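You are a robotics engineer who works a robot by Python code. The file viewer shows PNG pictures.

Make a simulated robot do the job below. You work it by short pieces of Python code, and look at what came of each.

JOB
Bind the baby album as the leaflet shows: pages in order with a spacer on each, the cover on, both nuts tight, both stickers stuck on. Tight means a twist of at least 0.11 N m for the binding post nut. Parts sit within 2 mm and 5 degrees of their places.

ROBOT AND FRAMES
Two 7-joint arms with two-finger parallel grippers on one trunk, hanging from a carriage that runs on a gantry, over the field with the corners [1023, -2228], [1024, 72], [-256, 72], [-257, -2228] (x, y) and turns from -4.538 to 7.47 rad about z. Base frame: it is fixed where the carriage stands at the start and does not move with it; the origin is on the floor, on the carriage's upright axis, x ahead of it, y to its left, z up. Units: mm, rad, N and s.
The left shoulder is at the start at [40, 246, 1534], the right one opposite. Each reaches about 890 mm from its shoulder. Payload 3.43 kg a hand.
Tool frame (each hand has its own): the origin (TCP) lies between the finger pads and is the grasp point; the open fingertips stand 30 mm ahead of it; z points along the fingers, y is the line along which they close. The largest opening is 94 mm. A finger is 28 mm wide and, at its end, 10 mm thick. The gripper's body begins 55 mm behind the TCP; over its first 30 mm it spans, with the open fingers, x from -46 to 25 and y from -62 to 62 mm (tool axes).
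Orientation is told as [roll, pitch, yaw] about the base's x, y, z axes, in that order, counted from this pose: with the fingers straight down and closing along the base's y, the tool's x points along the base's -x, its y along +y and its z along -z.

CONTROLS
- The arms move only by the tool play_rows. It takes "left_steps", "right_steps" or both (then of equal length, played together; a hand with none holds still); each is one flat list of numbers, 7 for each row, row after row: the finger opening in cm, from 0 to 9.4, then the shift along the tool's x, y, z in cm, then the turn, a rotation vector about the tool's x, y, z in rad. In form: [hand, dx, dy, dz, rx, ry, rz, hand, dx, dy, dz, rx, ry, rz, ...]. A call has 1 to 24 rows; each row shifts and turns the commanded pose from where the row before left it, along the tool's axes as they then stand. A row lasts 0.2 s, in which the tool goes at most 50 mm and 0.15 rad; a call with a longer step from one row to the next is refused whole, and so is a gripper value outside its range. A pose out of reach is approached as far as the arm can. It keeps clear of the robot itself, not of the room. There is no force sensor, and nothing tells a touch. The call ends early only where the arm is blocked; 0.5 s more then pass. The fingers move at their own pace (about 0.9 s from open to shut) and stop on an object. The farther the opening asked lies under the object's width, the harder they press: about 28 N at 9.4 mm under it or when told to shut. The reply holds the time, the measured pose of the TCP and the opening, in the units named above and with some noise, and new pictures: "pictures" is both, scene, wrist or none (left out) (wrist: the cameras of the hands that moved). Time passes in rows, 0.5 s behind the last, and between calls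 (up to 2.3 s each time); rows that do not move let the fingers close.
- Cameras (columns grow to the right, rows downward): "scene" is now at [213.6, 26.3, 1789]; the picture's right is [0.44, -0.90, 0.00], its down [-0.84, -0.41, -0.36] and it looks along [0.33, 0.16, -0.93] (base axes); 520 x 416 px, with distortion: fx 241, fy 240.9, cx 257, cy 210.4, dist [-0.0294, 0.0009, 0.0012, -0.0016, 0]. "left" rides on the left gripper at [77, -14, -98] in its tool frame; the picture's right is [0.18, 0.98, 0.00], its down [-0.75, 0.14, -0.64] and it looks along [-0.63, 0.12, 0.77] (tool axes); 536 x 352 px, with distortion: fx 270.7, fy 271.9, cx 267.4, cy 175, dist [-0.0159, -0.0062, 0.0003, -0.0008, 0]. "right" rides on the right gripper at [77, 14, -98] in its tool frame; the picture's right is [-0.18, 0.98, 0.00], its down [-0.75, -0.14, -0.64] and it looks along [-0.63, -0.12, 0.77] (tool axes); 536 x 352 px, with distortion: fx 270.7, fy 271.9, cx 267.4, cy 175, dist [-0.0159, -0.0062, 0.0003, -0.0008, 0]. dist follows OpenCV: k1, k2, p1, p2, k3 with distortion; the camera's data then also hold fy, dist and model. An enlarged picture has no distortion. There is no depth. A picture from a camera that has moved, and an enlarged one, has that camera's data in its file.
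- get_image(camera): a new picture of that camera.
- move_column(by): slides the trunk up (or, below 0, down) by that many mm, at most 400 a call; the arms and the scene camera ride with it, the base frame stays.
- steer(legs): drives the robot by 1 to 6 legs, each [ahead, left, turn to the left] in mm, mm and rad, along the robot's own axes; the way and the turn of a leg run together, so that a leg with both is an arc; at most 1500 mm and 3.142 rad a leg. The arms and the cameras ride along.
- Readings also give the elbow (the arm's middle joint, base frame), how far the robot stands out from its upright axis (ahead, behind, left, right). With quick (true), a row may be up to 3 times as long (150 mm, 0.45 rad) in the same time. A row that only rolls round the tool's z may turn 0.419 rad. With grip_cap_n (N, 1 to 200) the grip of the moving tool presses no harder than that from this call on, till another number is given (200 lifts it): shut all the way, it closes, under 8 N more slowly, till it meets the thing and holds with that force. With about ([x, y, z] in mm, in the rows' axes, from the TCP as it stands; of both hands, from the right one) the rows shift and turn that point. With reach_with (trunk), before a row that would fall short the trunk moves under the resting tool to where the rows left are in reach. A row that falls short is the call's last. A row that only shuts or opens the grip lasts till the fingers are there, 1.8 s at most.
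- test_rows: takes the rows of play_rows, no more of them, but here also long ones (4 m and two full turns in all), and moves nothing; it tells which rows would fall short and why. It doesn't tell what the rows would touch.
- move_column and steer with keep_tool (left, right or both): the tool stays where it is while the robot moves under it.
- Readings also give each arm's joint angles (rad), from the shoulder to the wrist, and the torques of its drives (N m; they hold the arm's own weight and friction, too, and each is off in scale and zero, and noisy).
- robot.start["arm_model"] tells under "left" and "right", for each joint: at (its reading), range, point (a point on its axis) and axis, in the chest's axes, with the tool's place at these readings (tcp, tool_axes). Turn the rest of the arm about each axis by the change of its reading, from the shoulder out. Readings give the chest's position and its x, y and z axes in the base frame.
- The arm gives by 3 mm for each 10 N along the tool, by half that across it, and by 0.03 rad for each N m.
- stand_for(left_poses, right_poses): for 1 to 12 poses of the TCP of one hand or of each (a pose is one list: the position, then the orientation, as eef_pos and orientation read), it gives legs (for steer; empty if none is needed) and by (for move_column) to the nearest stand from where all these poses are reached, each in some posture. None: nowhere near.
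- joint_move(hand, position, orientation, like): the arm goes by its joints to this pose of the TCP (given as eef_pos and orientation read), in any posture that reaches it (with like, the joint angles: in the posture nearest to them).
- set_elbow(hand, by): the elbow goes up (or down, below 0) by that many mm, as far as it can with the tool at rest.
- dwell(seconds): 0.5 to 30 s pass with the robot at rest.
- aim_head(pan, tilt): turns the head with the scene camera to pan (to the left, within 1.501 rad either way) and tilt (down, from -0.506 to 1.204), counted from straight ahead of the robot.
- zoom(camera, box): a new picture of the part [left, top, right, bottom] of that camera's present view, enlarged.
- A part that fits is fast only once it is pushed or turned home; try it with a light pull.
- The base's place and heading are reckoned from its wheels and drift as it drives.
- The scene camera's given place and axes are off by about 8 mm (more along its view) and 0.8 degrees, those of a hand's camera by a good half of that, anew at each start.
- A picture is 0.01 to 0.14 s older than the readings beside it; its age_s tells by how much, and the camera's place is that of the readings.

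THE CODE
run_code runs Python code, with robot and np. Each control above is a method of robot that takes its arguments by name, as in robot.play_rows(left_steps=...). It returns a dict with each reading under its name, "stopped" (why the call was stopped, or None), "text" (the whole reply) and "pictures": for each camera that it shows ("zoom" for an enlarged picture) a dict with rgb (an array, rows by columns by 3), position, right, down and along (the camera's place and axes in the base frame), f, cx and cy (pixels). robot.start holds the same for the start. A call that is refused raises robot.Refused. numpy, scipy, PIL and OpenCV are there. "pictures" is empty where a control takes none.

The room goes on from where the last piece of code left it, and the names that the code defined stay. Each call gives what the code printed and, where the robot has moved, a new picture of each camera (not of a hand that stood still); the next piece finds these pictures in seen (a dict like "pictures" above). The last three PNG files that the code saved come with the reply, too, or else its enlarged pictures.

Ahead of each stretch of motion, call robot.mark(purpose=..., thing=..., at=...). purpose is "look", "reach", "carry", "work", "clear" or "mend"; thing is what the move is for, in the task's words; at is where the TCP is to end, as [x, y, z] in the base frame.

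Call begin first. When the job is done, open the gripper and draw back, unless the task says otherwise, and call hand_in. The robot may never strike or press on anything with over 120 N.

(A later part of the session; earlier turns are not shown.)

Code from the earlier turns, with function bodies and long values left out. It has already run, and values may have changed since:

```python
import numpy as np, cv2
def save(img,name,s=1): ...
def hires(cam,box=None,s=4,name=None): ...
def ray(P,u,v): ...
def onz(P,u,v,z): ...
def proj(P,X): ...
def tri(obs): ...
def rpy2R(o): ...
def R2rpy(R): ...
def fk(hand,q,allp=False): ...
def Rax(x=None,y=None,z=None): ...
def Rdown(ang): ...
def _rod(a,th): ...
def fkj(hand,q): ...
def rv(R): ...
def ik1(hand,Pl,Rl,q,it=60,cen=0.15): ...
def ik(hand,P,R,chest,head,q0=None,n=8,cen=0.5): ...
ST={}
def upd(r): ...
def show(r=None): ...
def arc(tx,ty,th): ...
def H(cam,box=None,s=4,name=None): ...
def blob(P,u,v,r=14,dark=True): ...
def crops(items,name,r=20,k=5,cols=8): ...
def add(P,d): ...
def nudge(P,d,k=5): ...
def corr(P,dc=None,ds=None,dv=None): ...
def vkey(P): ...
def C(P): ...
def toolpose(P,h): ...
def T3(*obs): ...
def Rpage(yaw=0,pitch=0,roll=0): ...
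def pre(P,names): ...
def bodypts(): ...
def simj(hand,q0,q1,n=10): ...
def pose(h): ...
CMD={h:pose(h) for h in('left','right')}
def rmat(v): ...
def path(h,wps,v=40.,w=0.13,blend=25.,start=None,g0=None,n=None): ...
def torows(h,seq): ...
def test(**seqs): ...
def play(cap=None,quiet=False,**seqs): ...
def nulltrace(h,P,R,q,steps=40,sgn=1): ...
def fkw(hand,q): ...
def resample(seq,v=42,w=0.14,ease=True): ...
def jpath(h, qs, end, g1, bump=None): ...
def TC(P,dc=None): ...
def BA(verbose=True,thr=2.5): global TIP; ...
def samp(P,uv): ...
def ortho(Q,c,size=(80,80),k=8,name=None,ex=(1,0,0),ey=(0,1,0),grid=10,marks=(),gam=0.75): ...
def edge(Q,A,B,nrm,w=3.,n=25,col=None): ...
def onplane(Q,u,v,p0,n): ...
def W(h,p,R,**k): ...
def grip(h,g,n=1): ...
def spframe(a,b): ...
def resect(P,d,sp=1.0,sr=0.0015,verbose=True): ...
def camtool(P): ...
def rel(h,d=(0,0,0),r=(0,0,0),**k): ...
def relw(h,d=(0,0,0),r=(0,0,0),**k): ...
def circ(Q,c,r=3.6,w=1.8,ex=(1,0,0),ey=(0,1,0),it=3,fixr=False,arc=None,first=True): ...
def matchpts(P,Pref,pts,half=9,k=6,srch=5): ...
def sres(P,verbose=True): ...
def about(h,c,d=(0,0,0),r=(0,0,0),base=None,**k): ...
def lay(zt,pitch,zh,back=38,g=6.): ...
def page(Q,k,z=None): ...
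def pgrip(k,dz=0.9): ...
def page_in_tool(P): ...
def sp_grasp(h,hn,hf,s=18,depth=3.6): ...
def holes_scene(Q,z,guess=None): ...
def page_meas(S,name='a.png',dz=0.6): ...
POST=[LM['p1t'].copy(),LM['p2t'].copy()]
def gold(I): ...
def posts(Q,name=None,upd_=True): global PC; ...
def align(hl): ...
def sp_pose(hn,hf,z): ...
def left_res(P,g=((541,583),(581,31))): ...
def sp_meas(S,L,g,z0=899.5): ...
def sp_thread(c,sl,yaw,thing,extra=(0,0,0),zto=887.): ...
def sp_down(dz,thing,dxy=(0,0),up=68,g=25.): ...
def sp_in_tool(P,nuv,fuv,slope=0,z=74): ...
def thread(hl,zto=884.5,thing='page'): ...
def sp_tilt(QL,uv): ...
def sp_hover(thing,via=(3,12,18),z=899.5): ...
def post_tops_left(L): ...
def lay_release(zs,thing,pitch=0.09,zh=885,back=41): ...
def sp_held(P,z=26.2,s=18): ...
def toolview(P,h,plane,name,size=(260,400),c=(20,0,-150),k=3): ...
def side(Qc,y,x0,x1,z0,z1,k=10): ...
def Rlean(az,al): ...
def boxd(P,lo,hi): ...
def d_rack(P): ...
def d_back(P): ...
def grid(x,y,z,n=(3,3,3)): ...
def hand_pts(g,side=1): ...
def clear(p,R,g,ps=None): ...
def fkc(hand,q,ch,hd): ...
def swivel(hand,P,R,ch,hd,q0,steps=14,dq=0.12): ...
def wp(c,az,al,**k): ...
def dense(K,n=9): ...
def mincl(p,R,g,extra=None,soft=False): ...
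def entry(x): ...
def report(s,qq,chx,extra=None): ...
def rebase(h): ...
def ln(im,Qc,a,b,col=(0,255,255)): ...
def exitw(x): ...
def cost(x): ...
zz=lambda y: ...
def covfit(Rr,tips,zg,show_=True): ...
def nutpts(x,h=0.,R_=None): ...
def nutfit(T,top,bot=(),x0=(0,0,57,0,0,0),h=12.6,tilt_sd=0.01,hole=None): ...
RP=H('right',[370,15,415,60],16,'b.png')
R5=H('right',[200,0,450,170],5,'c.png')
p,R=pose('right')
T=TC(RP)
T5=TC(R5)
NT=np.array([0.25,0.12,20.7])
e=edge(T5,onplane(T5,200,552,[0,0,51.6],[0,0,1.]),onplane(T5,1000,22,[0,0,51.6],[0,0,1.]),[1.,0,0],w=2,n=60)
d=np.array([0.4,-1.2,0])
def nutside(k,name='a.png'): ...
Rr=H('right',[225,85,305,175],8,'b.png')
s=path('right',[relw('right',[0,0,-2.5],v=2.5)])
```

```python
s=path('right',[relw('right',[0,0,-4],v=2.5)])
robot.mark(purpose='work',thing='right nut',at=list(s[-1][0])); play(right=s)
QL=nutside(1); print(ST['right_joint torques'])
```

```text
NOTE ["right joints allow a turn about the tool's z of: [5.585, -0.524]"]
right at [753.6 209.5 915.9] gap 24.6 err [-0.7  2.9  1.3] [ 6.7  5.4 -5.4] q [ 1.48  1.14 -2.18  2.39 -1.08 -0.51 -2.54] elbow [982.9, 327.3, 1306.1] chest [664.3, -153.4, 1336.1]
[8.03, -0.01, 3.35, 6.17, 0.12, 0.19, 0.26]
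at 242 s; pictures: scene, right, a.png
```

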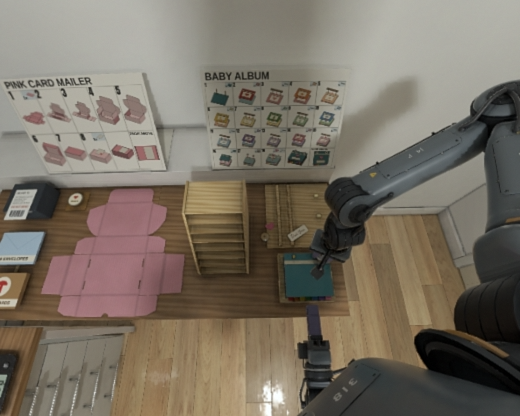

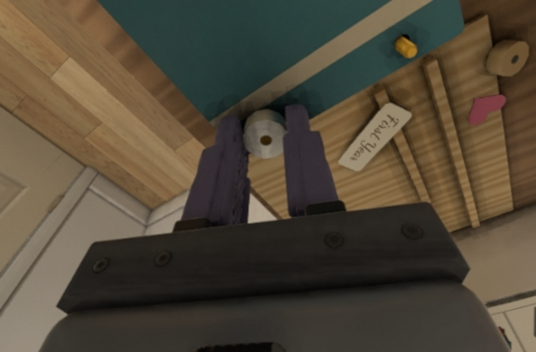

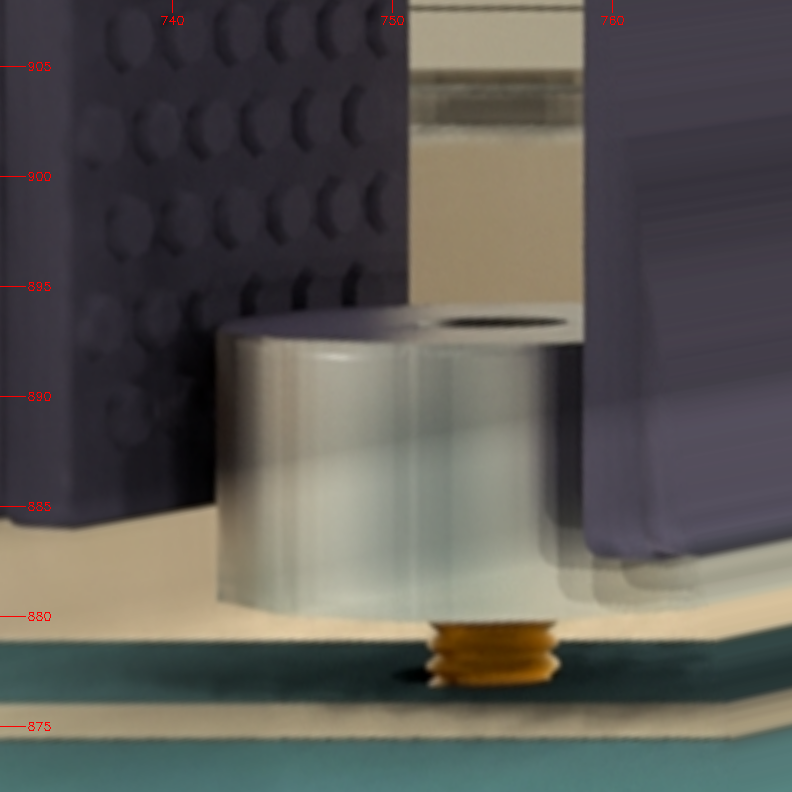

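```python
s=path('right',[relw('right',[-0.2,0,-4.2],v=2.5)])
robot.mark(purpose='work',thing='right nut',at=list(s[-1][0])); play(right=s)
QL=nutside(1); print(ST['right_joint torques'])
Rr=H('right',[225,85,305,175],8,'b.png')
print(robot.get_image(camera='left').keys())
```

```text
NOTE ["right joints allow a turn about the tool's z of: [5.585, -0.524]"]
right at [753.6 209.  913.2] gap 24.7 err [-0.5  2.4  2.8] [ 7.6  5.  -4.4] q [ 1.48  1.14 -2.18  2.38 -1.08 -0.52 -2.54] elbow [987.4, 328.3, 1304.2] chest [664.3, -153.2, 1336.2]
[7.15, 0.1, 2.52, 4.5, 0.15, 0.26, 0.29]
dict_keys(['stopped', 'text', 'taken', 'pictures'])
at 243 s; pictures: scene, a.png, b.png
```

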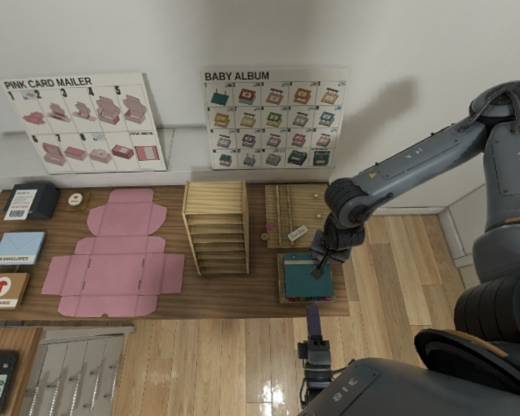

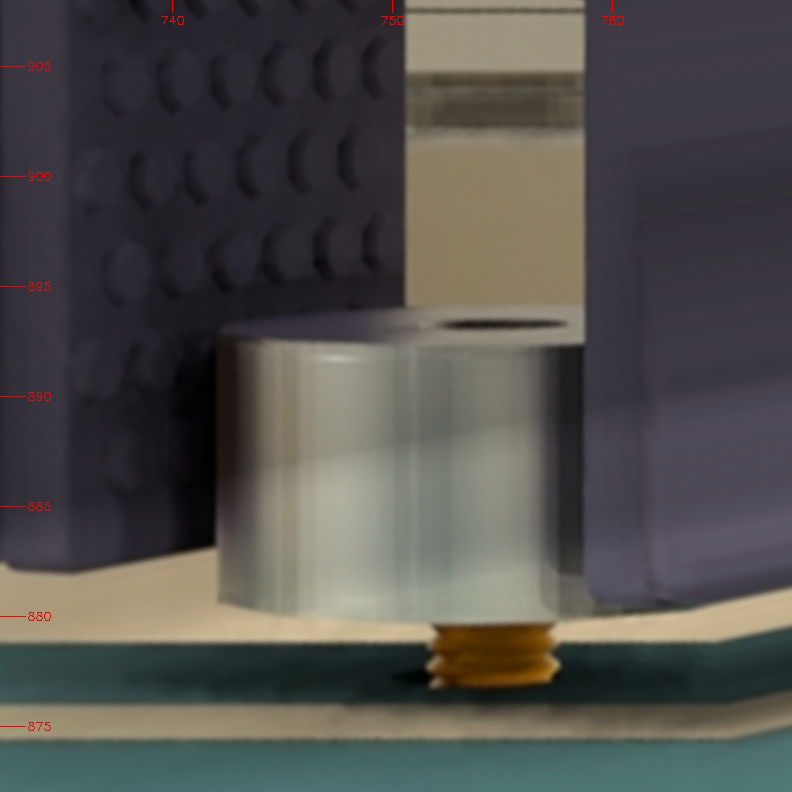

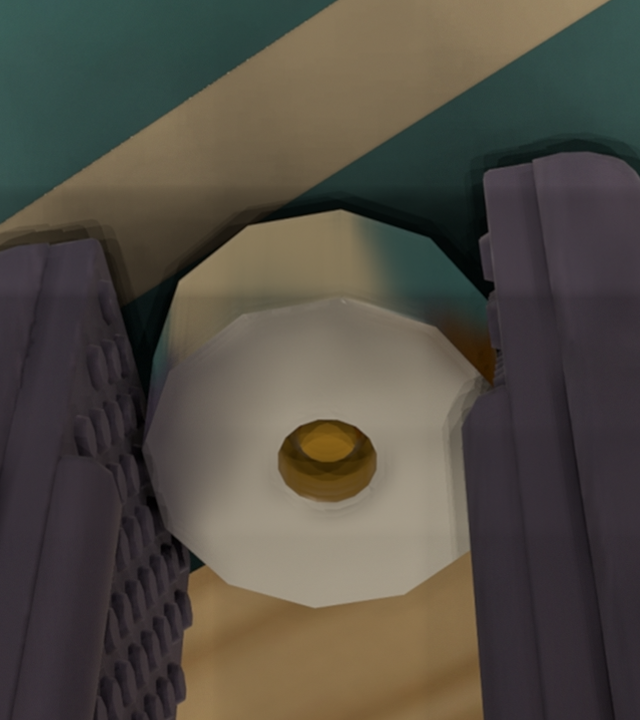

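```python
def roll(h,ang,g,start=None,step=0.41):
    p,R=CMD[h] if start is None else start; n=int(np.ceil(abs(ang)/step+1)); w=np.ones(n); w[0]=w[-1]=.5
    return [(p,R@rmat([0,0,ang*t]),g) for t in np.cumsum(w)/w.sum()]
p,R=CMD['right']; s=[(p+[0,0,0.6],R,0.)]; s+=roll('right',np.radians(300),0.,start=s[0][:2])
r=test(right=s)
if 'short' not in r['text']:
    robot.mark(purpose='work',thing='right nut',at=list(s[-1][0])); play(right=s,cap=200)
    QL=nutside(1); print(ST['right_joint torques'])
    Rr=H('right',[225,85,305,175],8,'b.png')
```

```text
15 rows: every row is in reach
NOTE ["right joints allow a turn about the tool's z of: [0.349, -5.76]"]
right at [753.6 209.1 912.4] gap 23.8 err [-0.5  2.5  1.4] [ 2.2  4.4 -3.6] q [ 1.3   1.18 -1.97  2.38 -1.17 -0.52  2.67] elbow [999.4, 319.8, 1280.4] chest [663.9, -153.9, 1334.1]
[7.44, 2.66, 3.15, 4.18, -0.16, 0.13, 0.19]
at 246 s; pictures: scene, right, a.png, b.png
```

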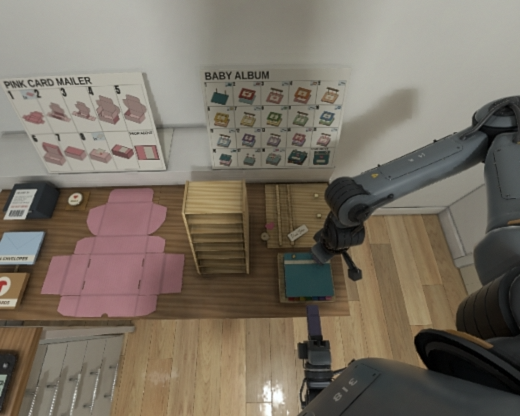

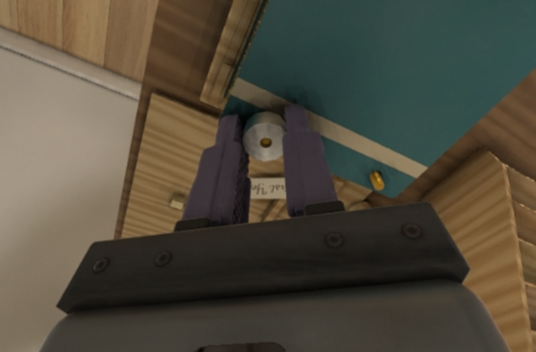

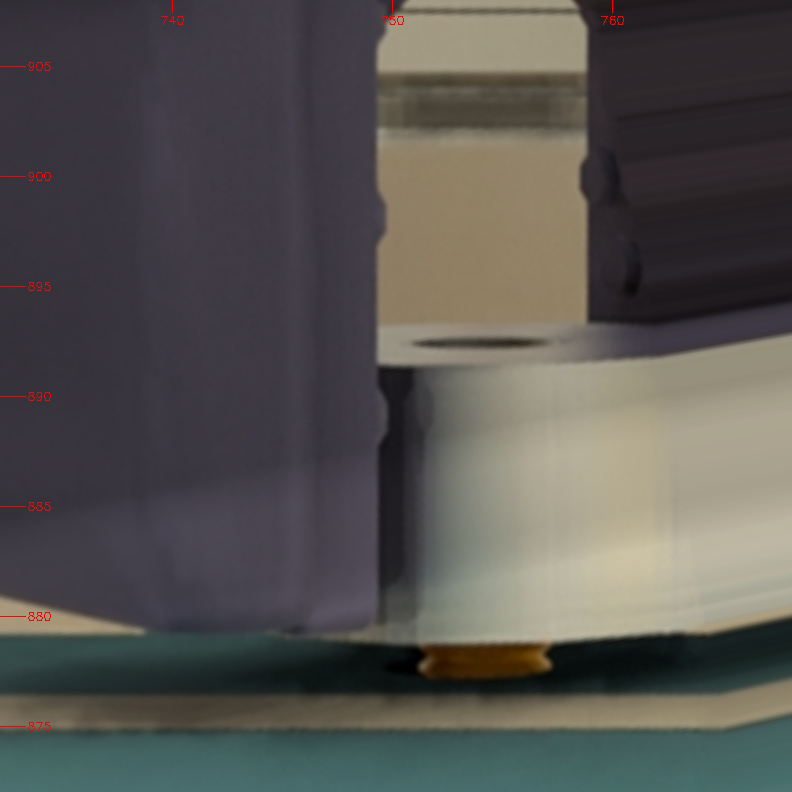

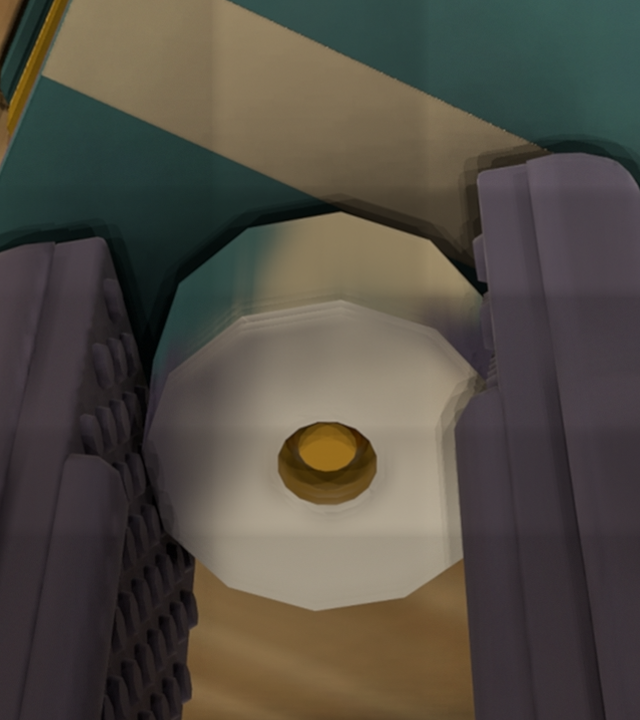

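```python
def stroke(back,fwd,up=1.5,down=1.2,gopen=33.):
    p,R=CMD['right']; s=[(p,R,gopen)]
    s.append((p+[0,0,up],R@rmat([0,0,-0.14]),gopen)); a=back-0.14; n=int(np.ceil(a/0.415+0.5)); w=np.ones(n); w[-1]=.5
    p,R,_=s[-1]; s+=[(p,R@rmat([0,0,-a*t]),gopen) for t in np.cumsum(w)/w.sum()]
    p,R,_=s[-1]; s.append((p,R,0.)); s2=[(p-[0,0,down],R@rmat([0,0,0.14]),0.)]
    a=fwd-0.14; n=int(np.ceil(a/0.415+0.5)); w=np.ones(n); w[-1]=.5
    p,R,_=s2[-1]; s2+=[(p,R@rmat([0,0,a*t]),0.) for t in np.cumsum(w)/w.sum()]
    return s,s2
s1,s2=stroke(np.radians(300),np.radians(300),up=2.0)
robot.mark(purpose='work',thing='right nut',at=list(s2[-1][0])); play(right=s1); print(ST['right_joint torques'])
Rr0=H('right',[225,85,305,175],8,'c.png')
play(right=s2)
QL=nutside(1); print(ST['right_joint torques'])
Rr=H('right',[225,85,305,175],8,'b.png')
```

```text
NOTE ["right joints allow a turn about the tool's z of: [5.585, -0.524]"]
right at [753.2 210.  913.3] gap 22.5 err [-0.9  3.4  0.3] [ 5.9  3.6 -4.4] q [ 1.48  1.14 -2.18  2.38 -1.08 -0.51 -2.54] elbow [988.5, 329.7, 1304.0] chest [663.9, -154.0, 1334.0]
[8.28, 0.94, 3.55, 4.43, -0.08, -0.02, 0.25]
NOTE ["right joints allow a turn about the tool's z of: [0.349, -5.76]"]
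right at [753.4 208.4 911.7] gap 22.5 err [-0.7  1.8 -0.1] [ 3.6  4.2 -6.6] q [ 1.31  1.18 -1.97  2.38 -1.16 -0.52  2.68] elbow [1000.8, 318.7, 1285.1] chest [663.9, -154.0, 1333.7]
[7.98, 1.68, 3.16, 4.57, -0.2, 0.06, 0.18]
at 254 s; pictures: scene, c.png, a.png, b.png
```

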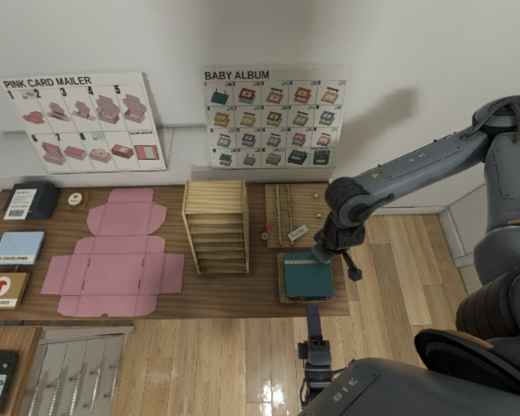

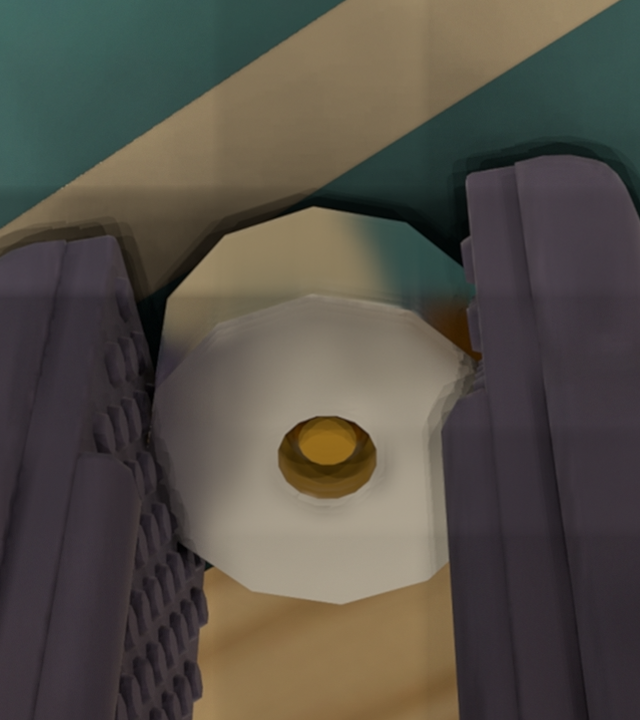

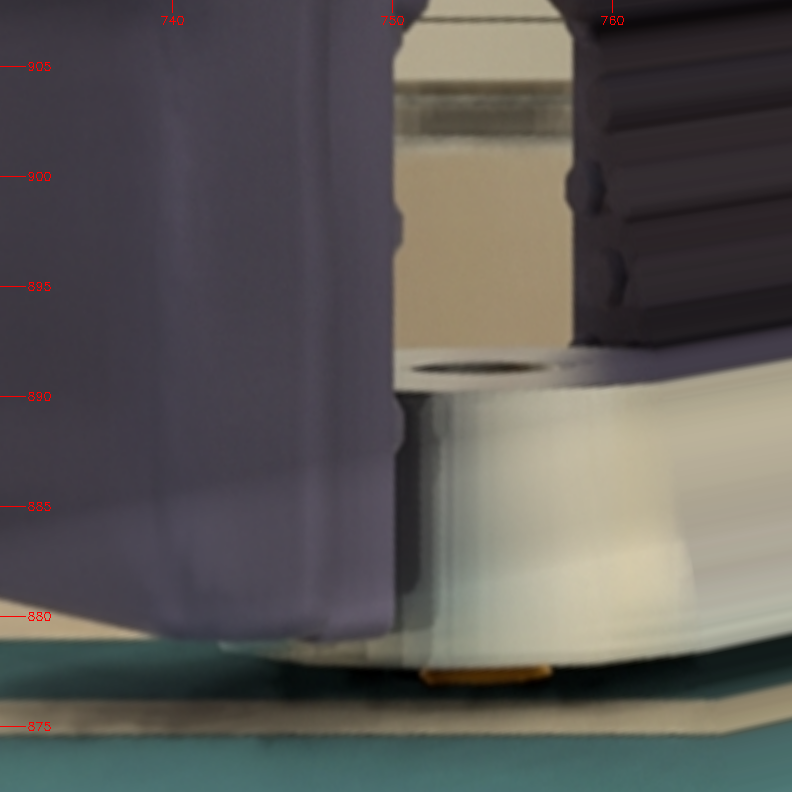

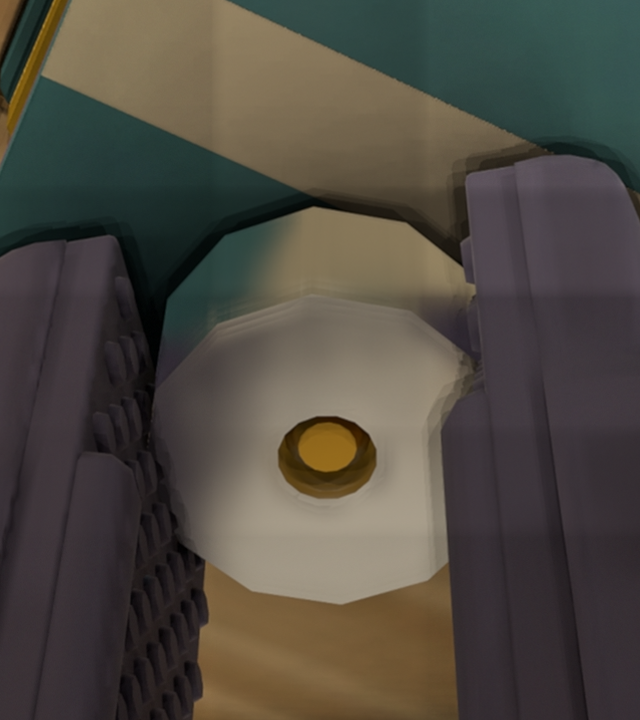

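```python
def nutz(k):
    "height of the nut's top over the cover, from the left camera (dark hole in the top face against the stripe)"
    L2=H('left',[200,0,340,140],7); QL=C(L2); x,y=POST[k][:2]; im=side(QL,y,x-22,x+14,872,908,k=22); g=im.astype(float)
    col=g[:,440:520].mean((1,2)); 
    return QL,im
def turn(k,thing,back,fwd,up=0.4,down=0.9,pre=True):
    s1,s2=stroke(np.radians(back),np.radians(fwd),up=up,down=down); s1=s1[:-1]+[s1[-2],s1[-1]]
    robot.mark(purpose='work',thing=thing,at=list(s2[-1][0])); play(right=s1,quiet=True); print('gap',ST['right_finger_gap'],'q7',ST['right_joint angles'][6],ST['right_joint torques'])
    R0_=H('right',[225,85,305,175],7)
    play(right=s2); print(ST['right_joint torques'])
    QL=nutside(k); R1_=H('right',[225,85,305,175],7); save(np.hstack([R0_['rgb'],R1_['rgb']]),'b.png'); return R0_,R1_
RA=turn(1,'right nut',312,322,up=1.0)
```

```text
NOTE ["right joints allow a turn about the tool's z of: [5.76, -0.175]"]
gap 22.4 q7 -2.747 [8.29, 0.79, 3.47, 5.57, -0.08, -0.04, 0.21]
NOTE ["right joints allow a turn about the tool's z of: [0.175, -5.934]"]
right at [754.2 208.6 913.6] gap 22.4 err [0.1 2.  1.7] [ 4.6  2.7 -3.1] q [ 1.31  1.18 -1.97  2.38 -1.17 -0.52  2.86] elbow [998.7, 318.1, 1283.6] chest [663.7, -153.5, 1334.6]
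[7.19, 2.2, 3.18, 4.55, -0.13, 0.02, 0.13]
at 262 s; pictures: scene, right, a.png, b.png
```

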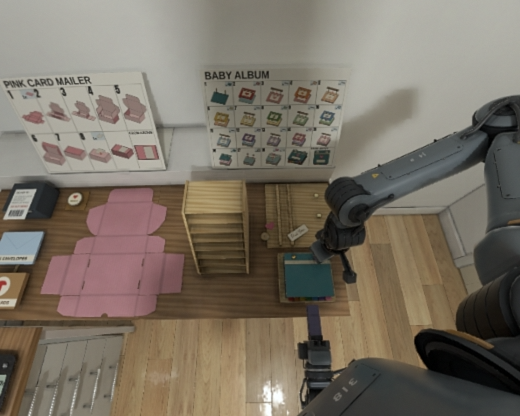

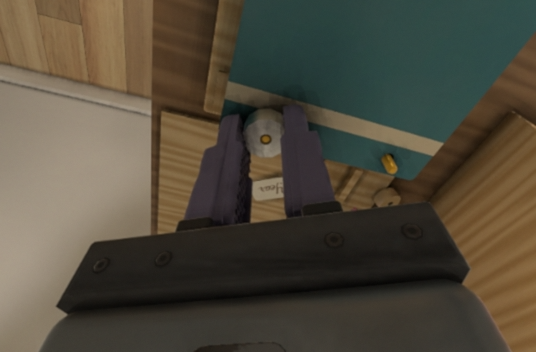

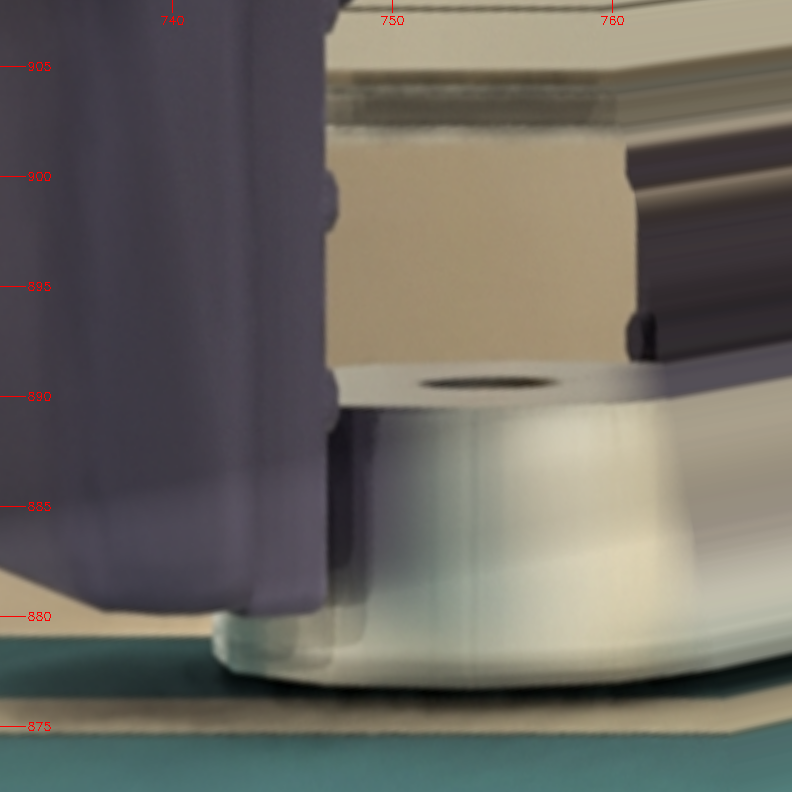

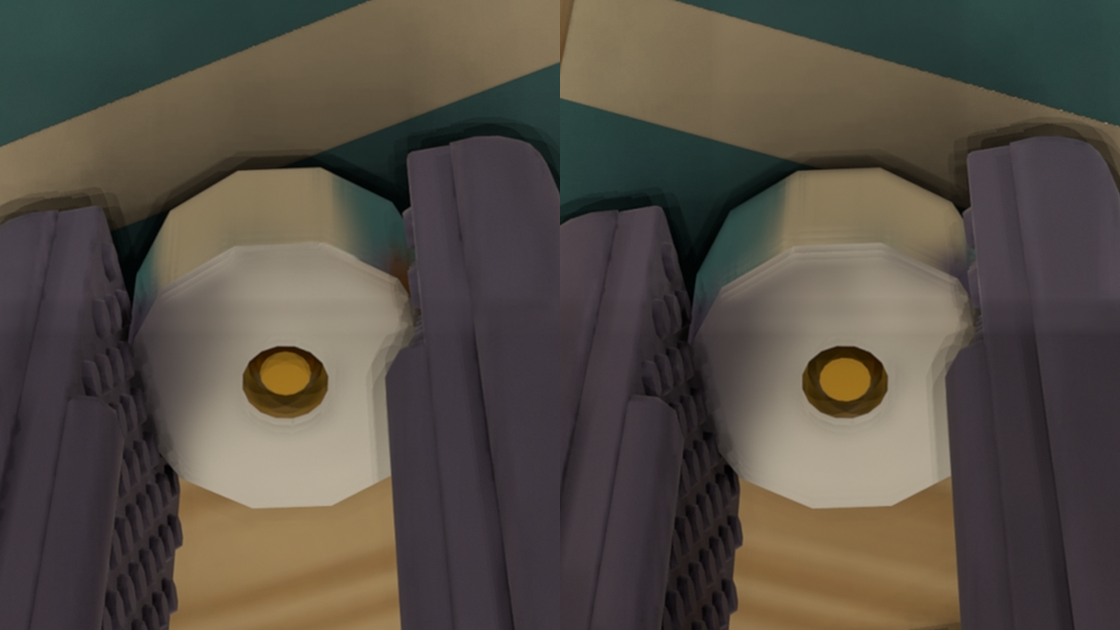

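```python
RA=turn(1,'right nut',322,322,up=0.2)
```

```text
NOTE ["right joints allow a turn about the tool's z of: [5.76, -0.175]"]
gap 22.7 q7 -2.747 [8.57, 0.92, 3.56, 4.45, 0.3, -0.01, 0.19]
NOTE ["right joints allow a turn about the tool's z of: [0.175, -5.934]"]
right at [754.1 210.3 911.3] gap 22.1 err [0.  3.7 0.1] [ 5.4  3.1 -1.1] q [ 1.29  1.18 -1.96  2.38 -1.17 -0.53  2.84] elbow [998.2, 317.1, 1280.0] chest [664.1, -153.1, 1336.3]
[8.51, 2.4, 3.8, 5.12, 0.01, 0.01, 0.13]
at 270 s; pictures: scene, a.png, b.png
```

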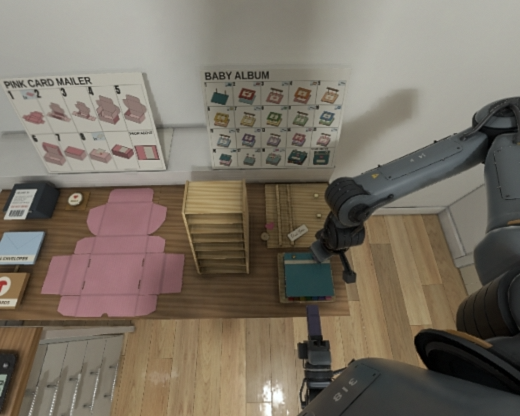

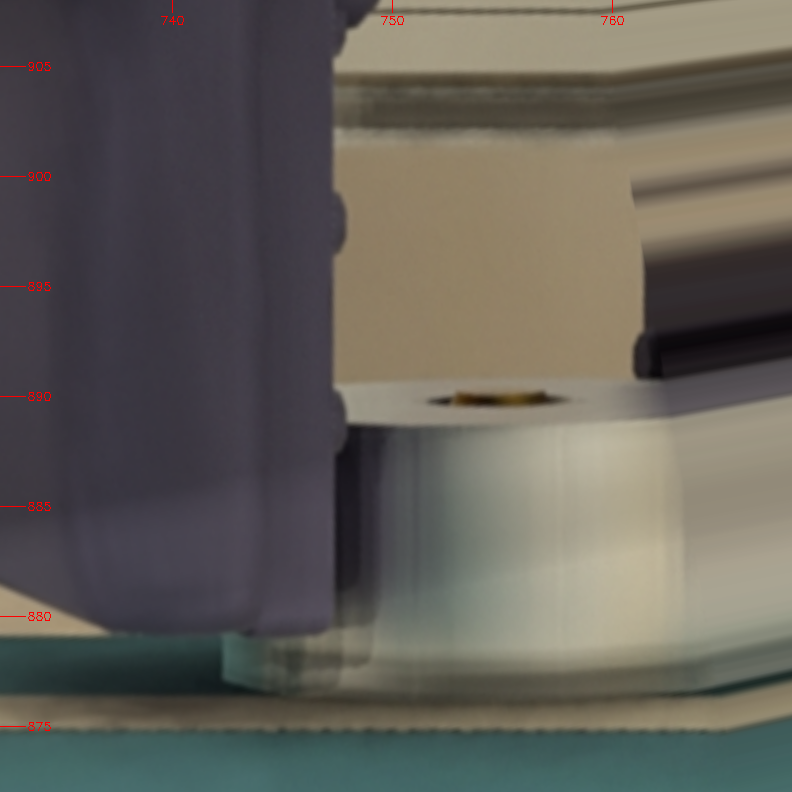

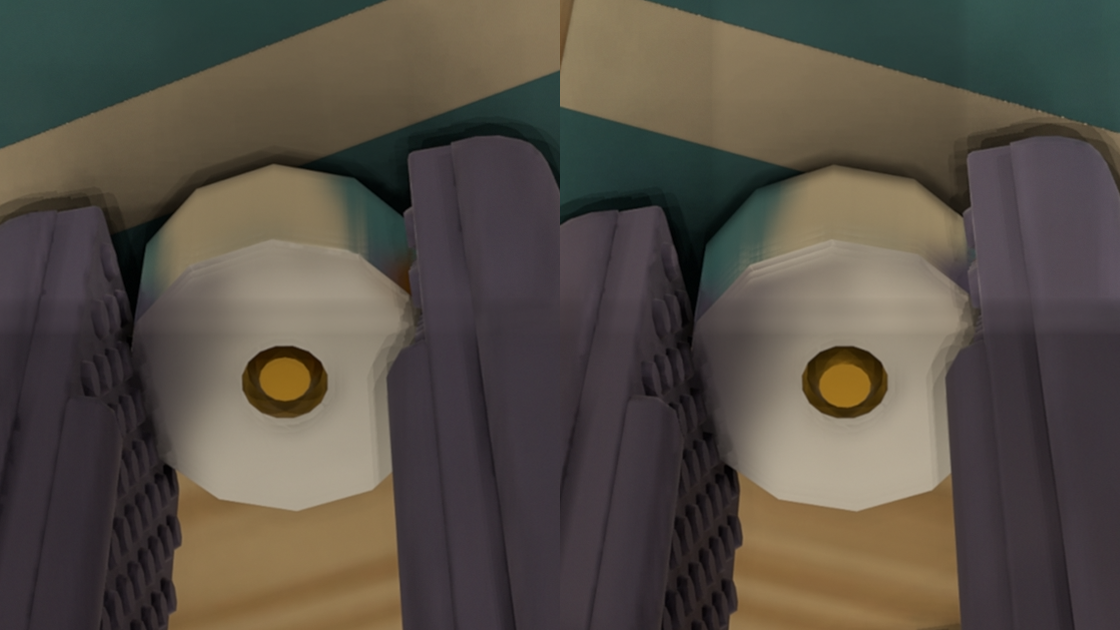

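```python
RA=turn(1,'right nut',322,150,up=0.6,down=0.5)
```

```text
NOTE ["right joints allow a turn about the tool's z of: [5.76, -0.175]"]
gap 22.2 q7 -2.758 [8.71, -0.01, 4.14, 4.25, 0.06, -0.1, 0.17]
NOTE ["right joints allow a turn about the tool's z of: [3.142, -2.793]"]
right at [752.6 209.7 912.3] gap 22.1 err [-1.5  3.1  1. ] [2.2 3.1 0.1] q [ 1.39  1.16 -2.06  2.38 -1.13 -0.51 -0.15] elbow [993.1, 322.6, 1289.0] chest [664.5, -153.2, 1334.3]
[8.46, 0.96, 3.32, 4.59, -0.12, 0.06, 0.17]
at 277 s; pictures: scene, right, a.png, b.png
```

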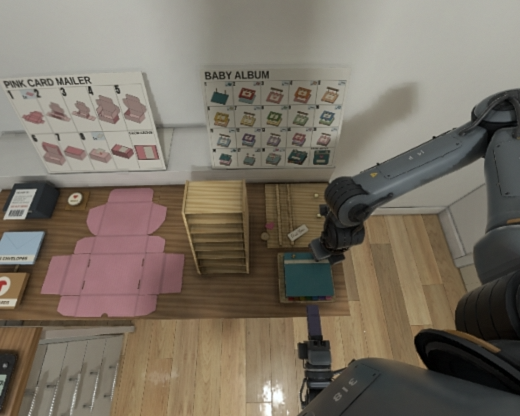

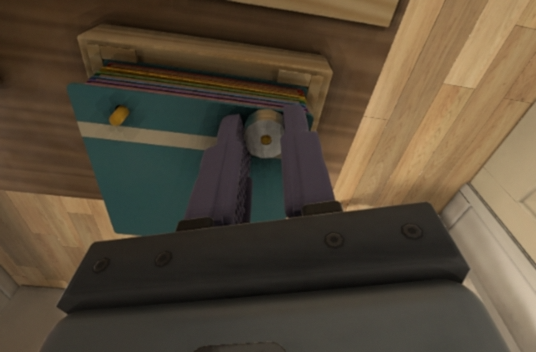

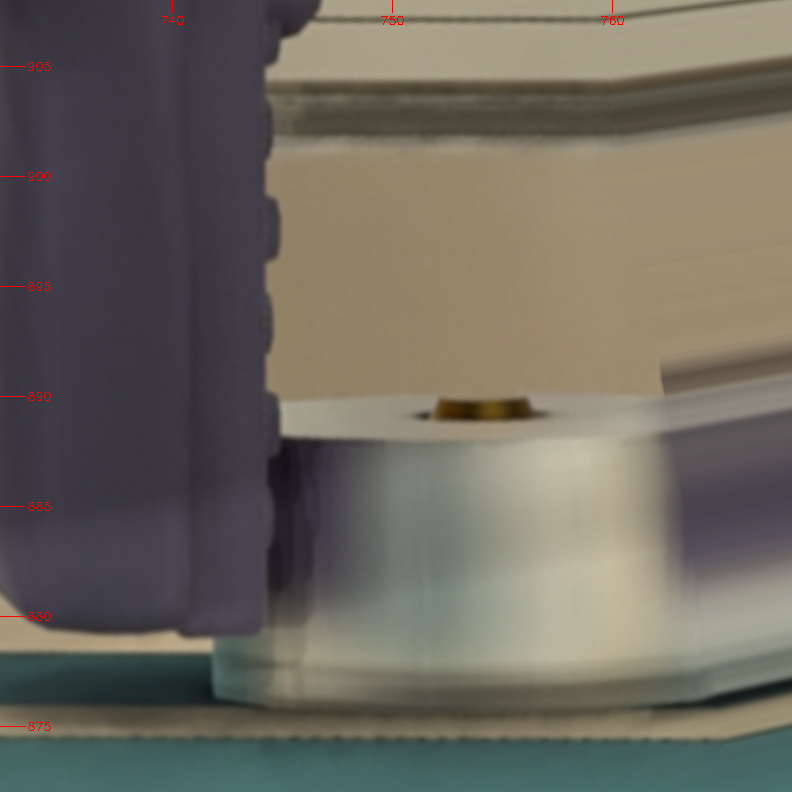

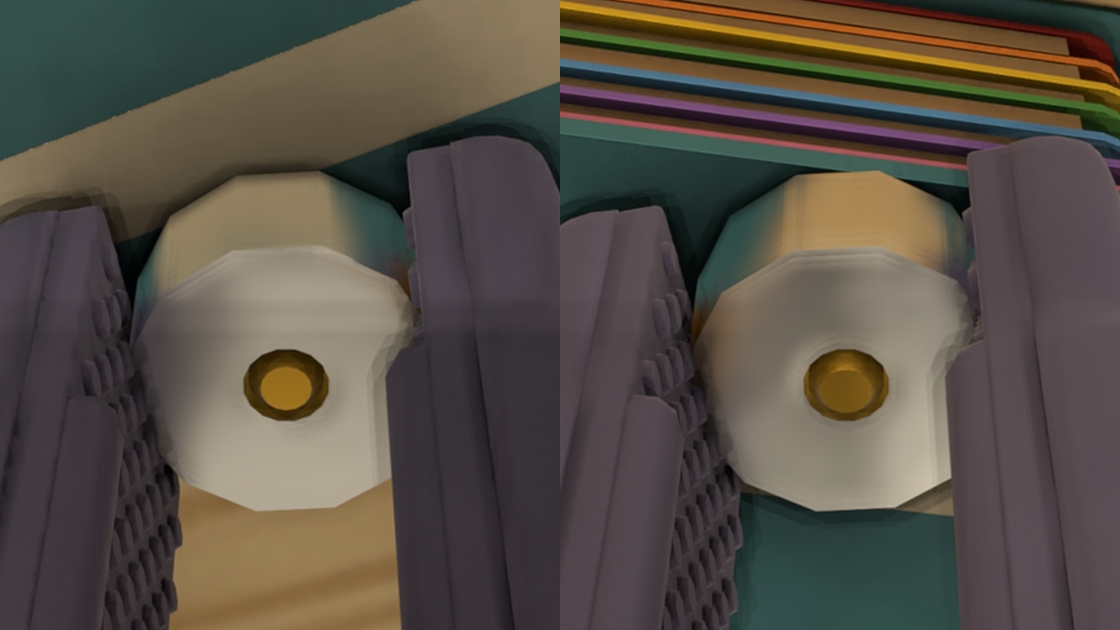

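```python
def more(k,thing,deg,prev):
    s=roll('right',np.radians(deg),0.,step=0.3)
    robot.mark(purpose='work',thing=thing,at=list(s[-1][0])); play(right=s); print(ST['right_joint torques'])
    QL=nutside(k); R1_=H('right',[225,85,305,175],7); save(np.hstack([prev['rgb'],R1_['rgb']]),'b.png'); return R1_
RA2=more(1,'right nut',85,RA[1])
```

```text
NOTE ["right joints allow a turn about the tool's z of: [1.571, -4.363]"]
right at [753.  209.4 912.1] gap 22.1 err [-1.1  2.8  0.8] [ 2.   6.  -1.3] q [ 1.36  1.17 -2.02  2.38 -1.14 -0.52  1.33] elbow [996.0, 318.4, 1284.7] chest [664.6, -154.3, 1333.2]
[9.08, 2.26, 3.3, 5.23, 0.05, -0.11, 0.39]
at 279 s; pictures: scene, right, a.png, b.png
```

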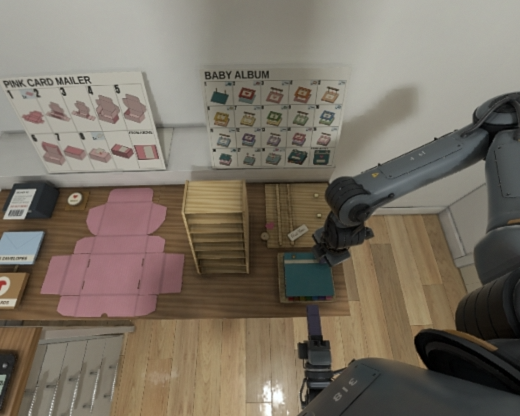

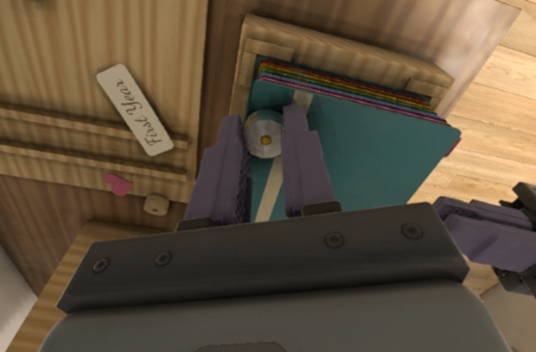

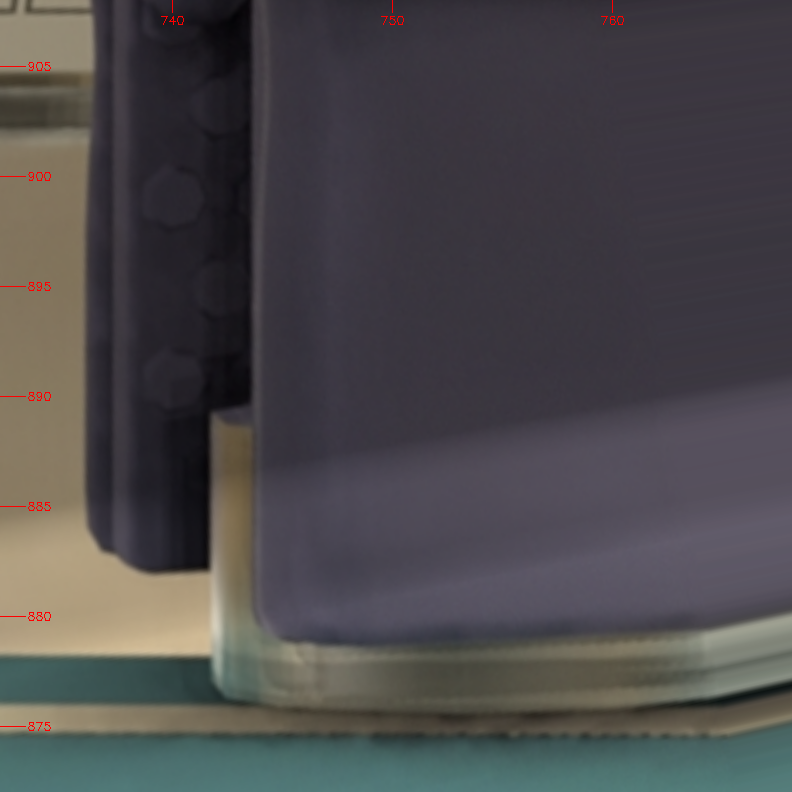

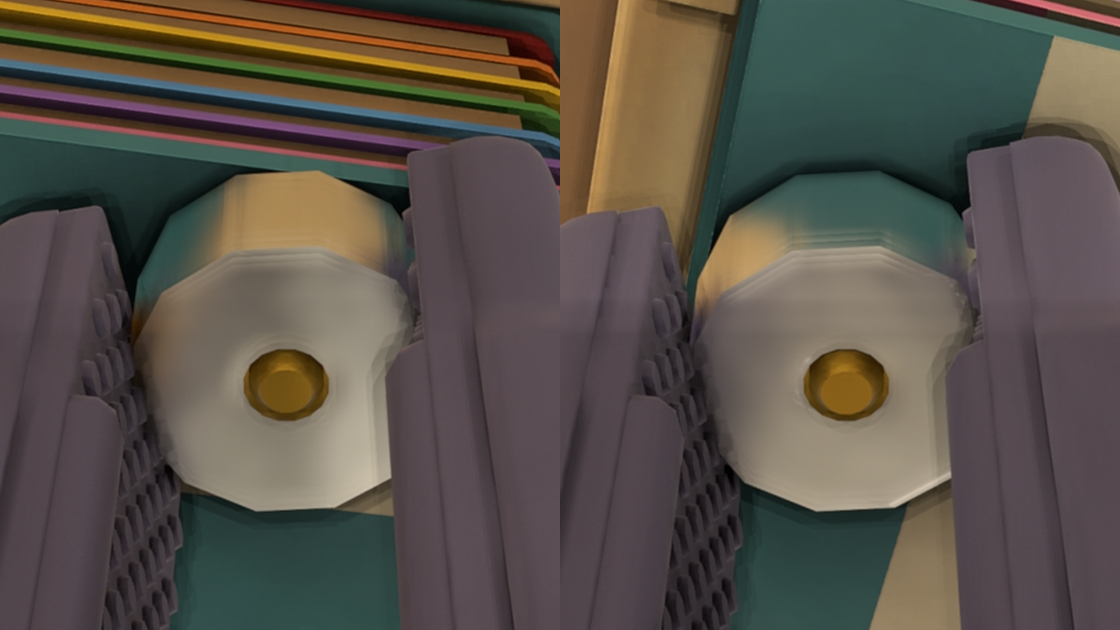

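```python
tq=[ST['right_joint torques'][6]]
for i in range(3):
    r=upd(robot.dwell(seconds=0.5)); tq.append(ST['right_joint torques'][6])
print(tq,ST['right_joint angles'][6],rv(pose('right')[1]@CMD['right'][1].T))
L2=H('left',[200,0,400,200],5,'a.png')
```

```text
[0.39, 0.28, 0.12, 0.17] 1.328 [ 0.002  0.005 -0.001]
at 280 s; pictures: scene, a.png
```

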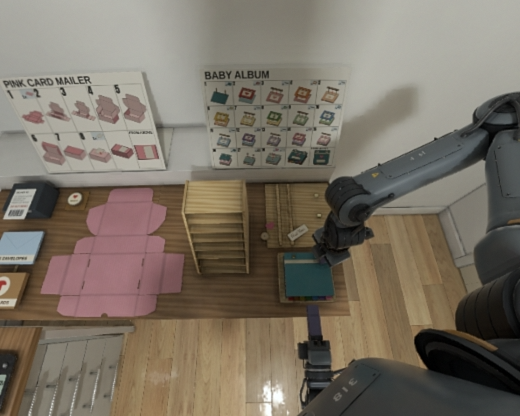

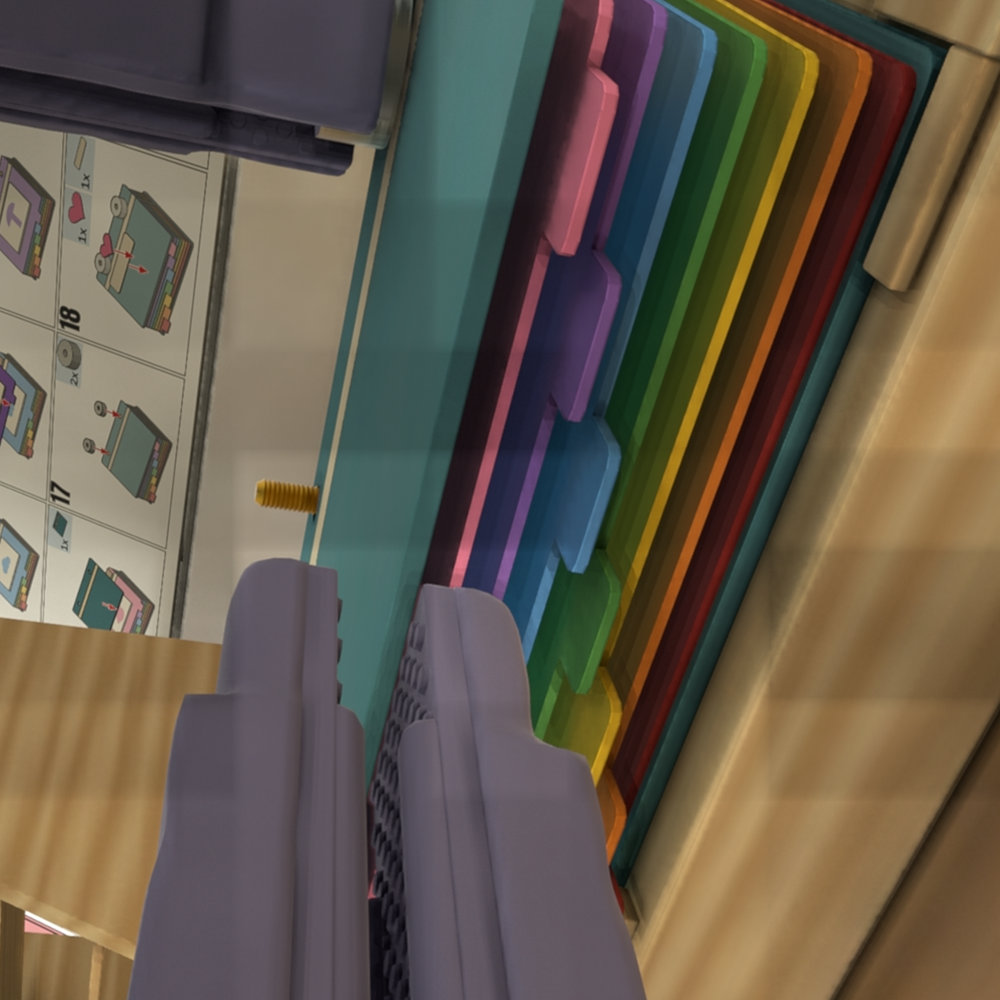

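```python
QL=resect(L2,{tuple(POST[0]):(255,492),(419.2*0+538.3,384,1041):(0,0)} if False else {tuple(POST[0]):(255,492)})
S=H('scene',[240,180,355,320],8); Q=sres(S)
for z in(874,876.7): print(z,edge(Q,[655,98,z-2.6],[690,98,z-2.6],[0,1,0],w=3,col=(-1,.6,.6)))
save(side(QL,98.0,690,790,828,890,k=12),'a.png')
```

```text
resect [ 0.32  0.1  -0.41] [-0.2 -0.1 -0.2] res [0.1]
7 refs resect [-0.01  0.59 -0.28] [0.3 0.1 0.1] res [0.2 1.1 0.5 0.4 0.5 0.4 0.6]
874 (array([655.   ,  99.324, 871.4  ]), array([690.   ,  99.274, 871.4  ]), 0.02)
876.7 (array([655.   ,  99.095, 874.1  ]), array([690.   ,  99.066, 874.1  ]), 0.03)
at 280 s; pictures: a.png
```

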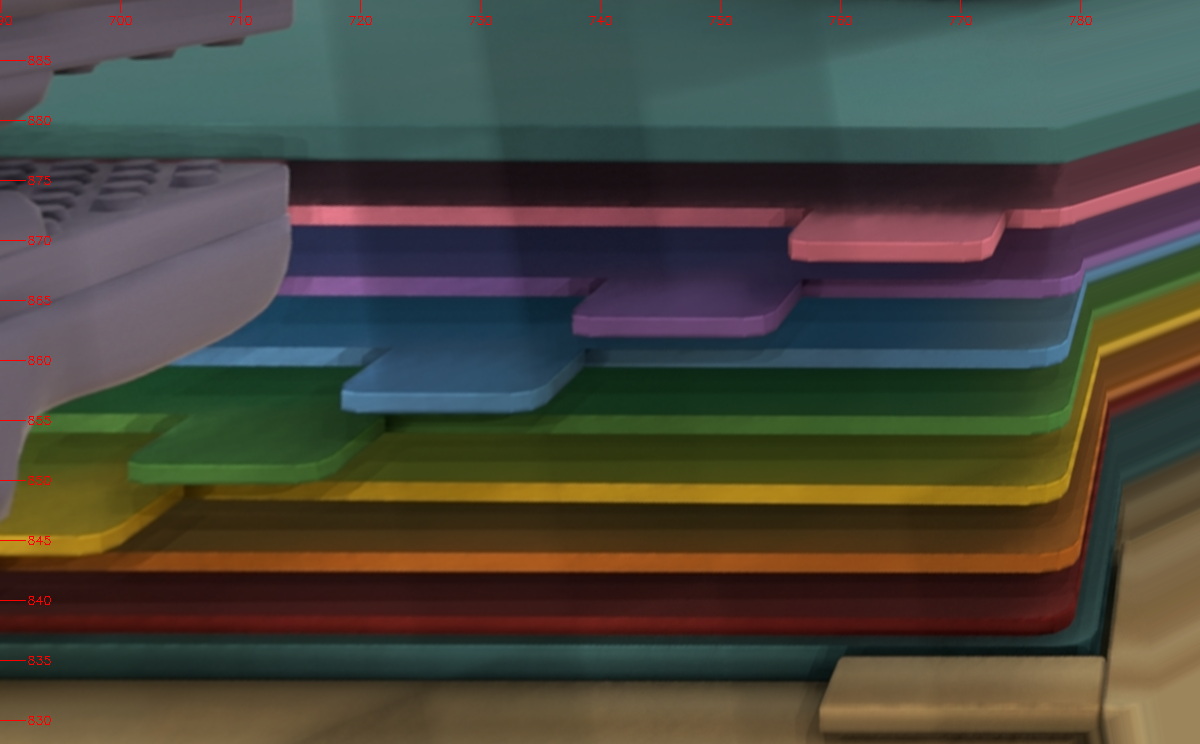

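```python
def front(name='c.png'):
    L2=H('left',[200,0,400,200],5); Qf=resect(L2,{tuple(POST[0]):(255,492)},verbose=False); 
    e=edge(Qf,[715,98.8,877],[750,98.8,877],[0,0,1],w=2.2,col=(.3,1,1)); print('cover front underside',((e[0]+e[1])[2]/2).round(2),e[2]); return L2
front()
RA3=more(1,'right nut',25,RA2); front();
```

```text
cover front underside 876.48 0.01
NOTE ["right joints allow a turn about the tool's z of: [1.222, -4.712]"]
right at [753.7 209.7 912.2] gap 22.1 err [-0.4  3.1  0.9] [5.  5.  3.8] q [ 1.32  1.18 -1.99  2.38 -1.16 -0.52  1.76] elbow [998.6, 318.2, 1281.0] chest [664.8, -154.4, 1333.3]
[8.11, 0.36, 4.0, 4.47, 0.47, 0.06, 0.29]
cover front underside 876.6 0.01
at 281 s; pictures: scene, right, a.png, b.png
```

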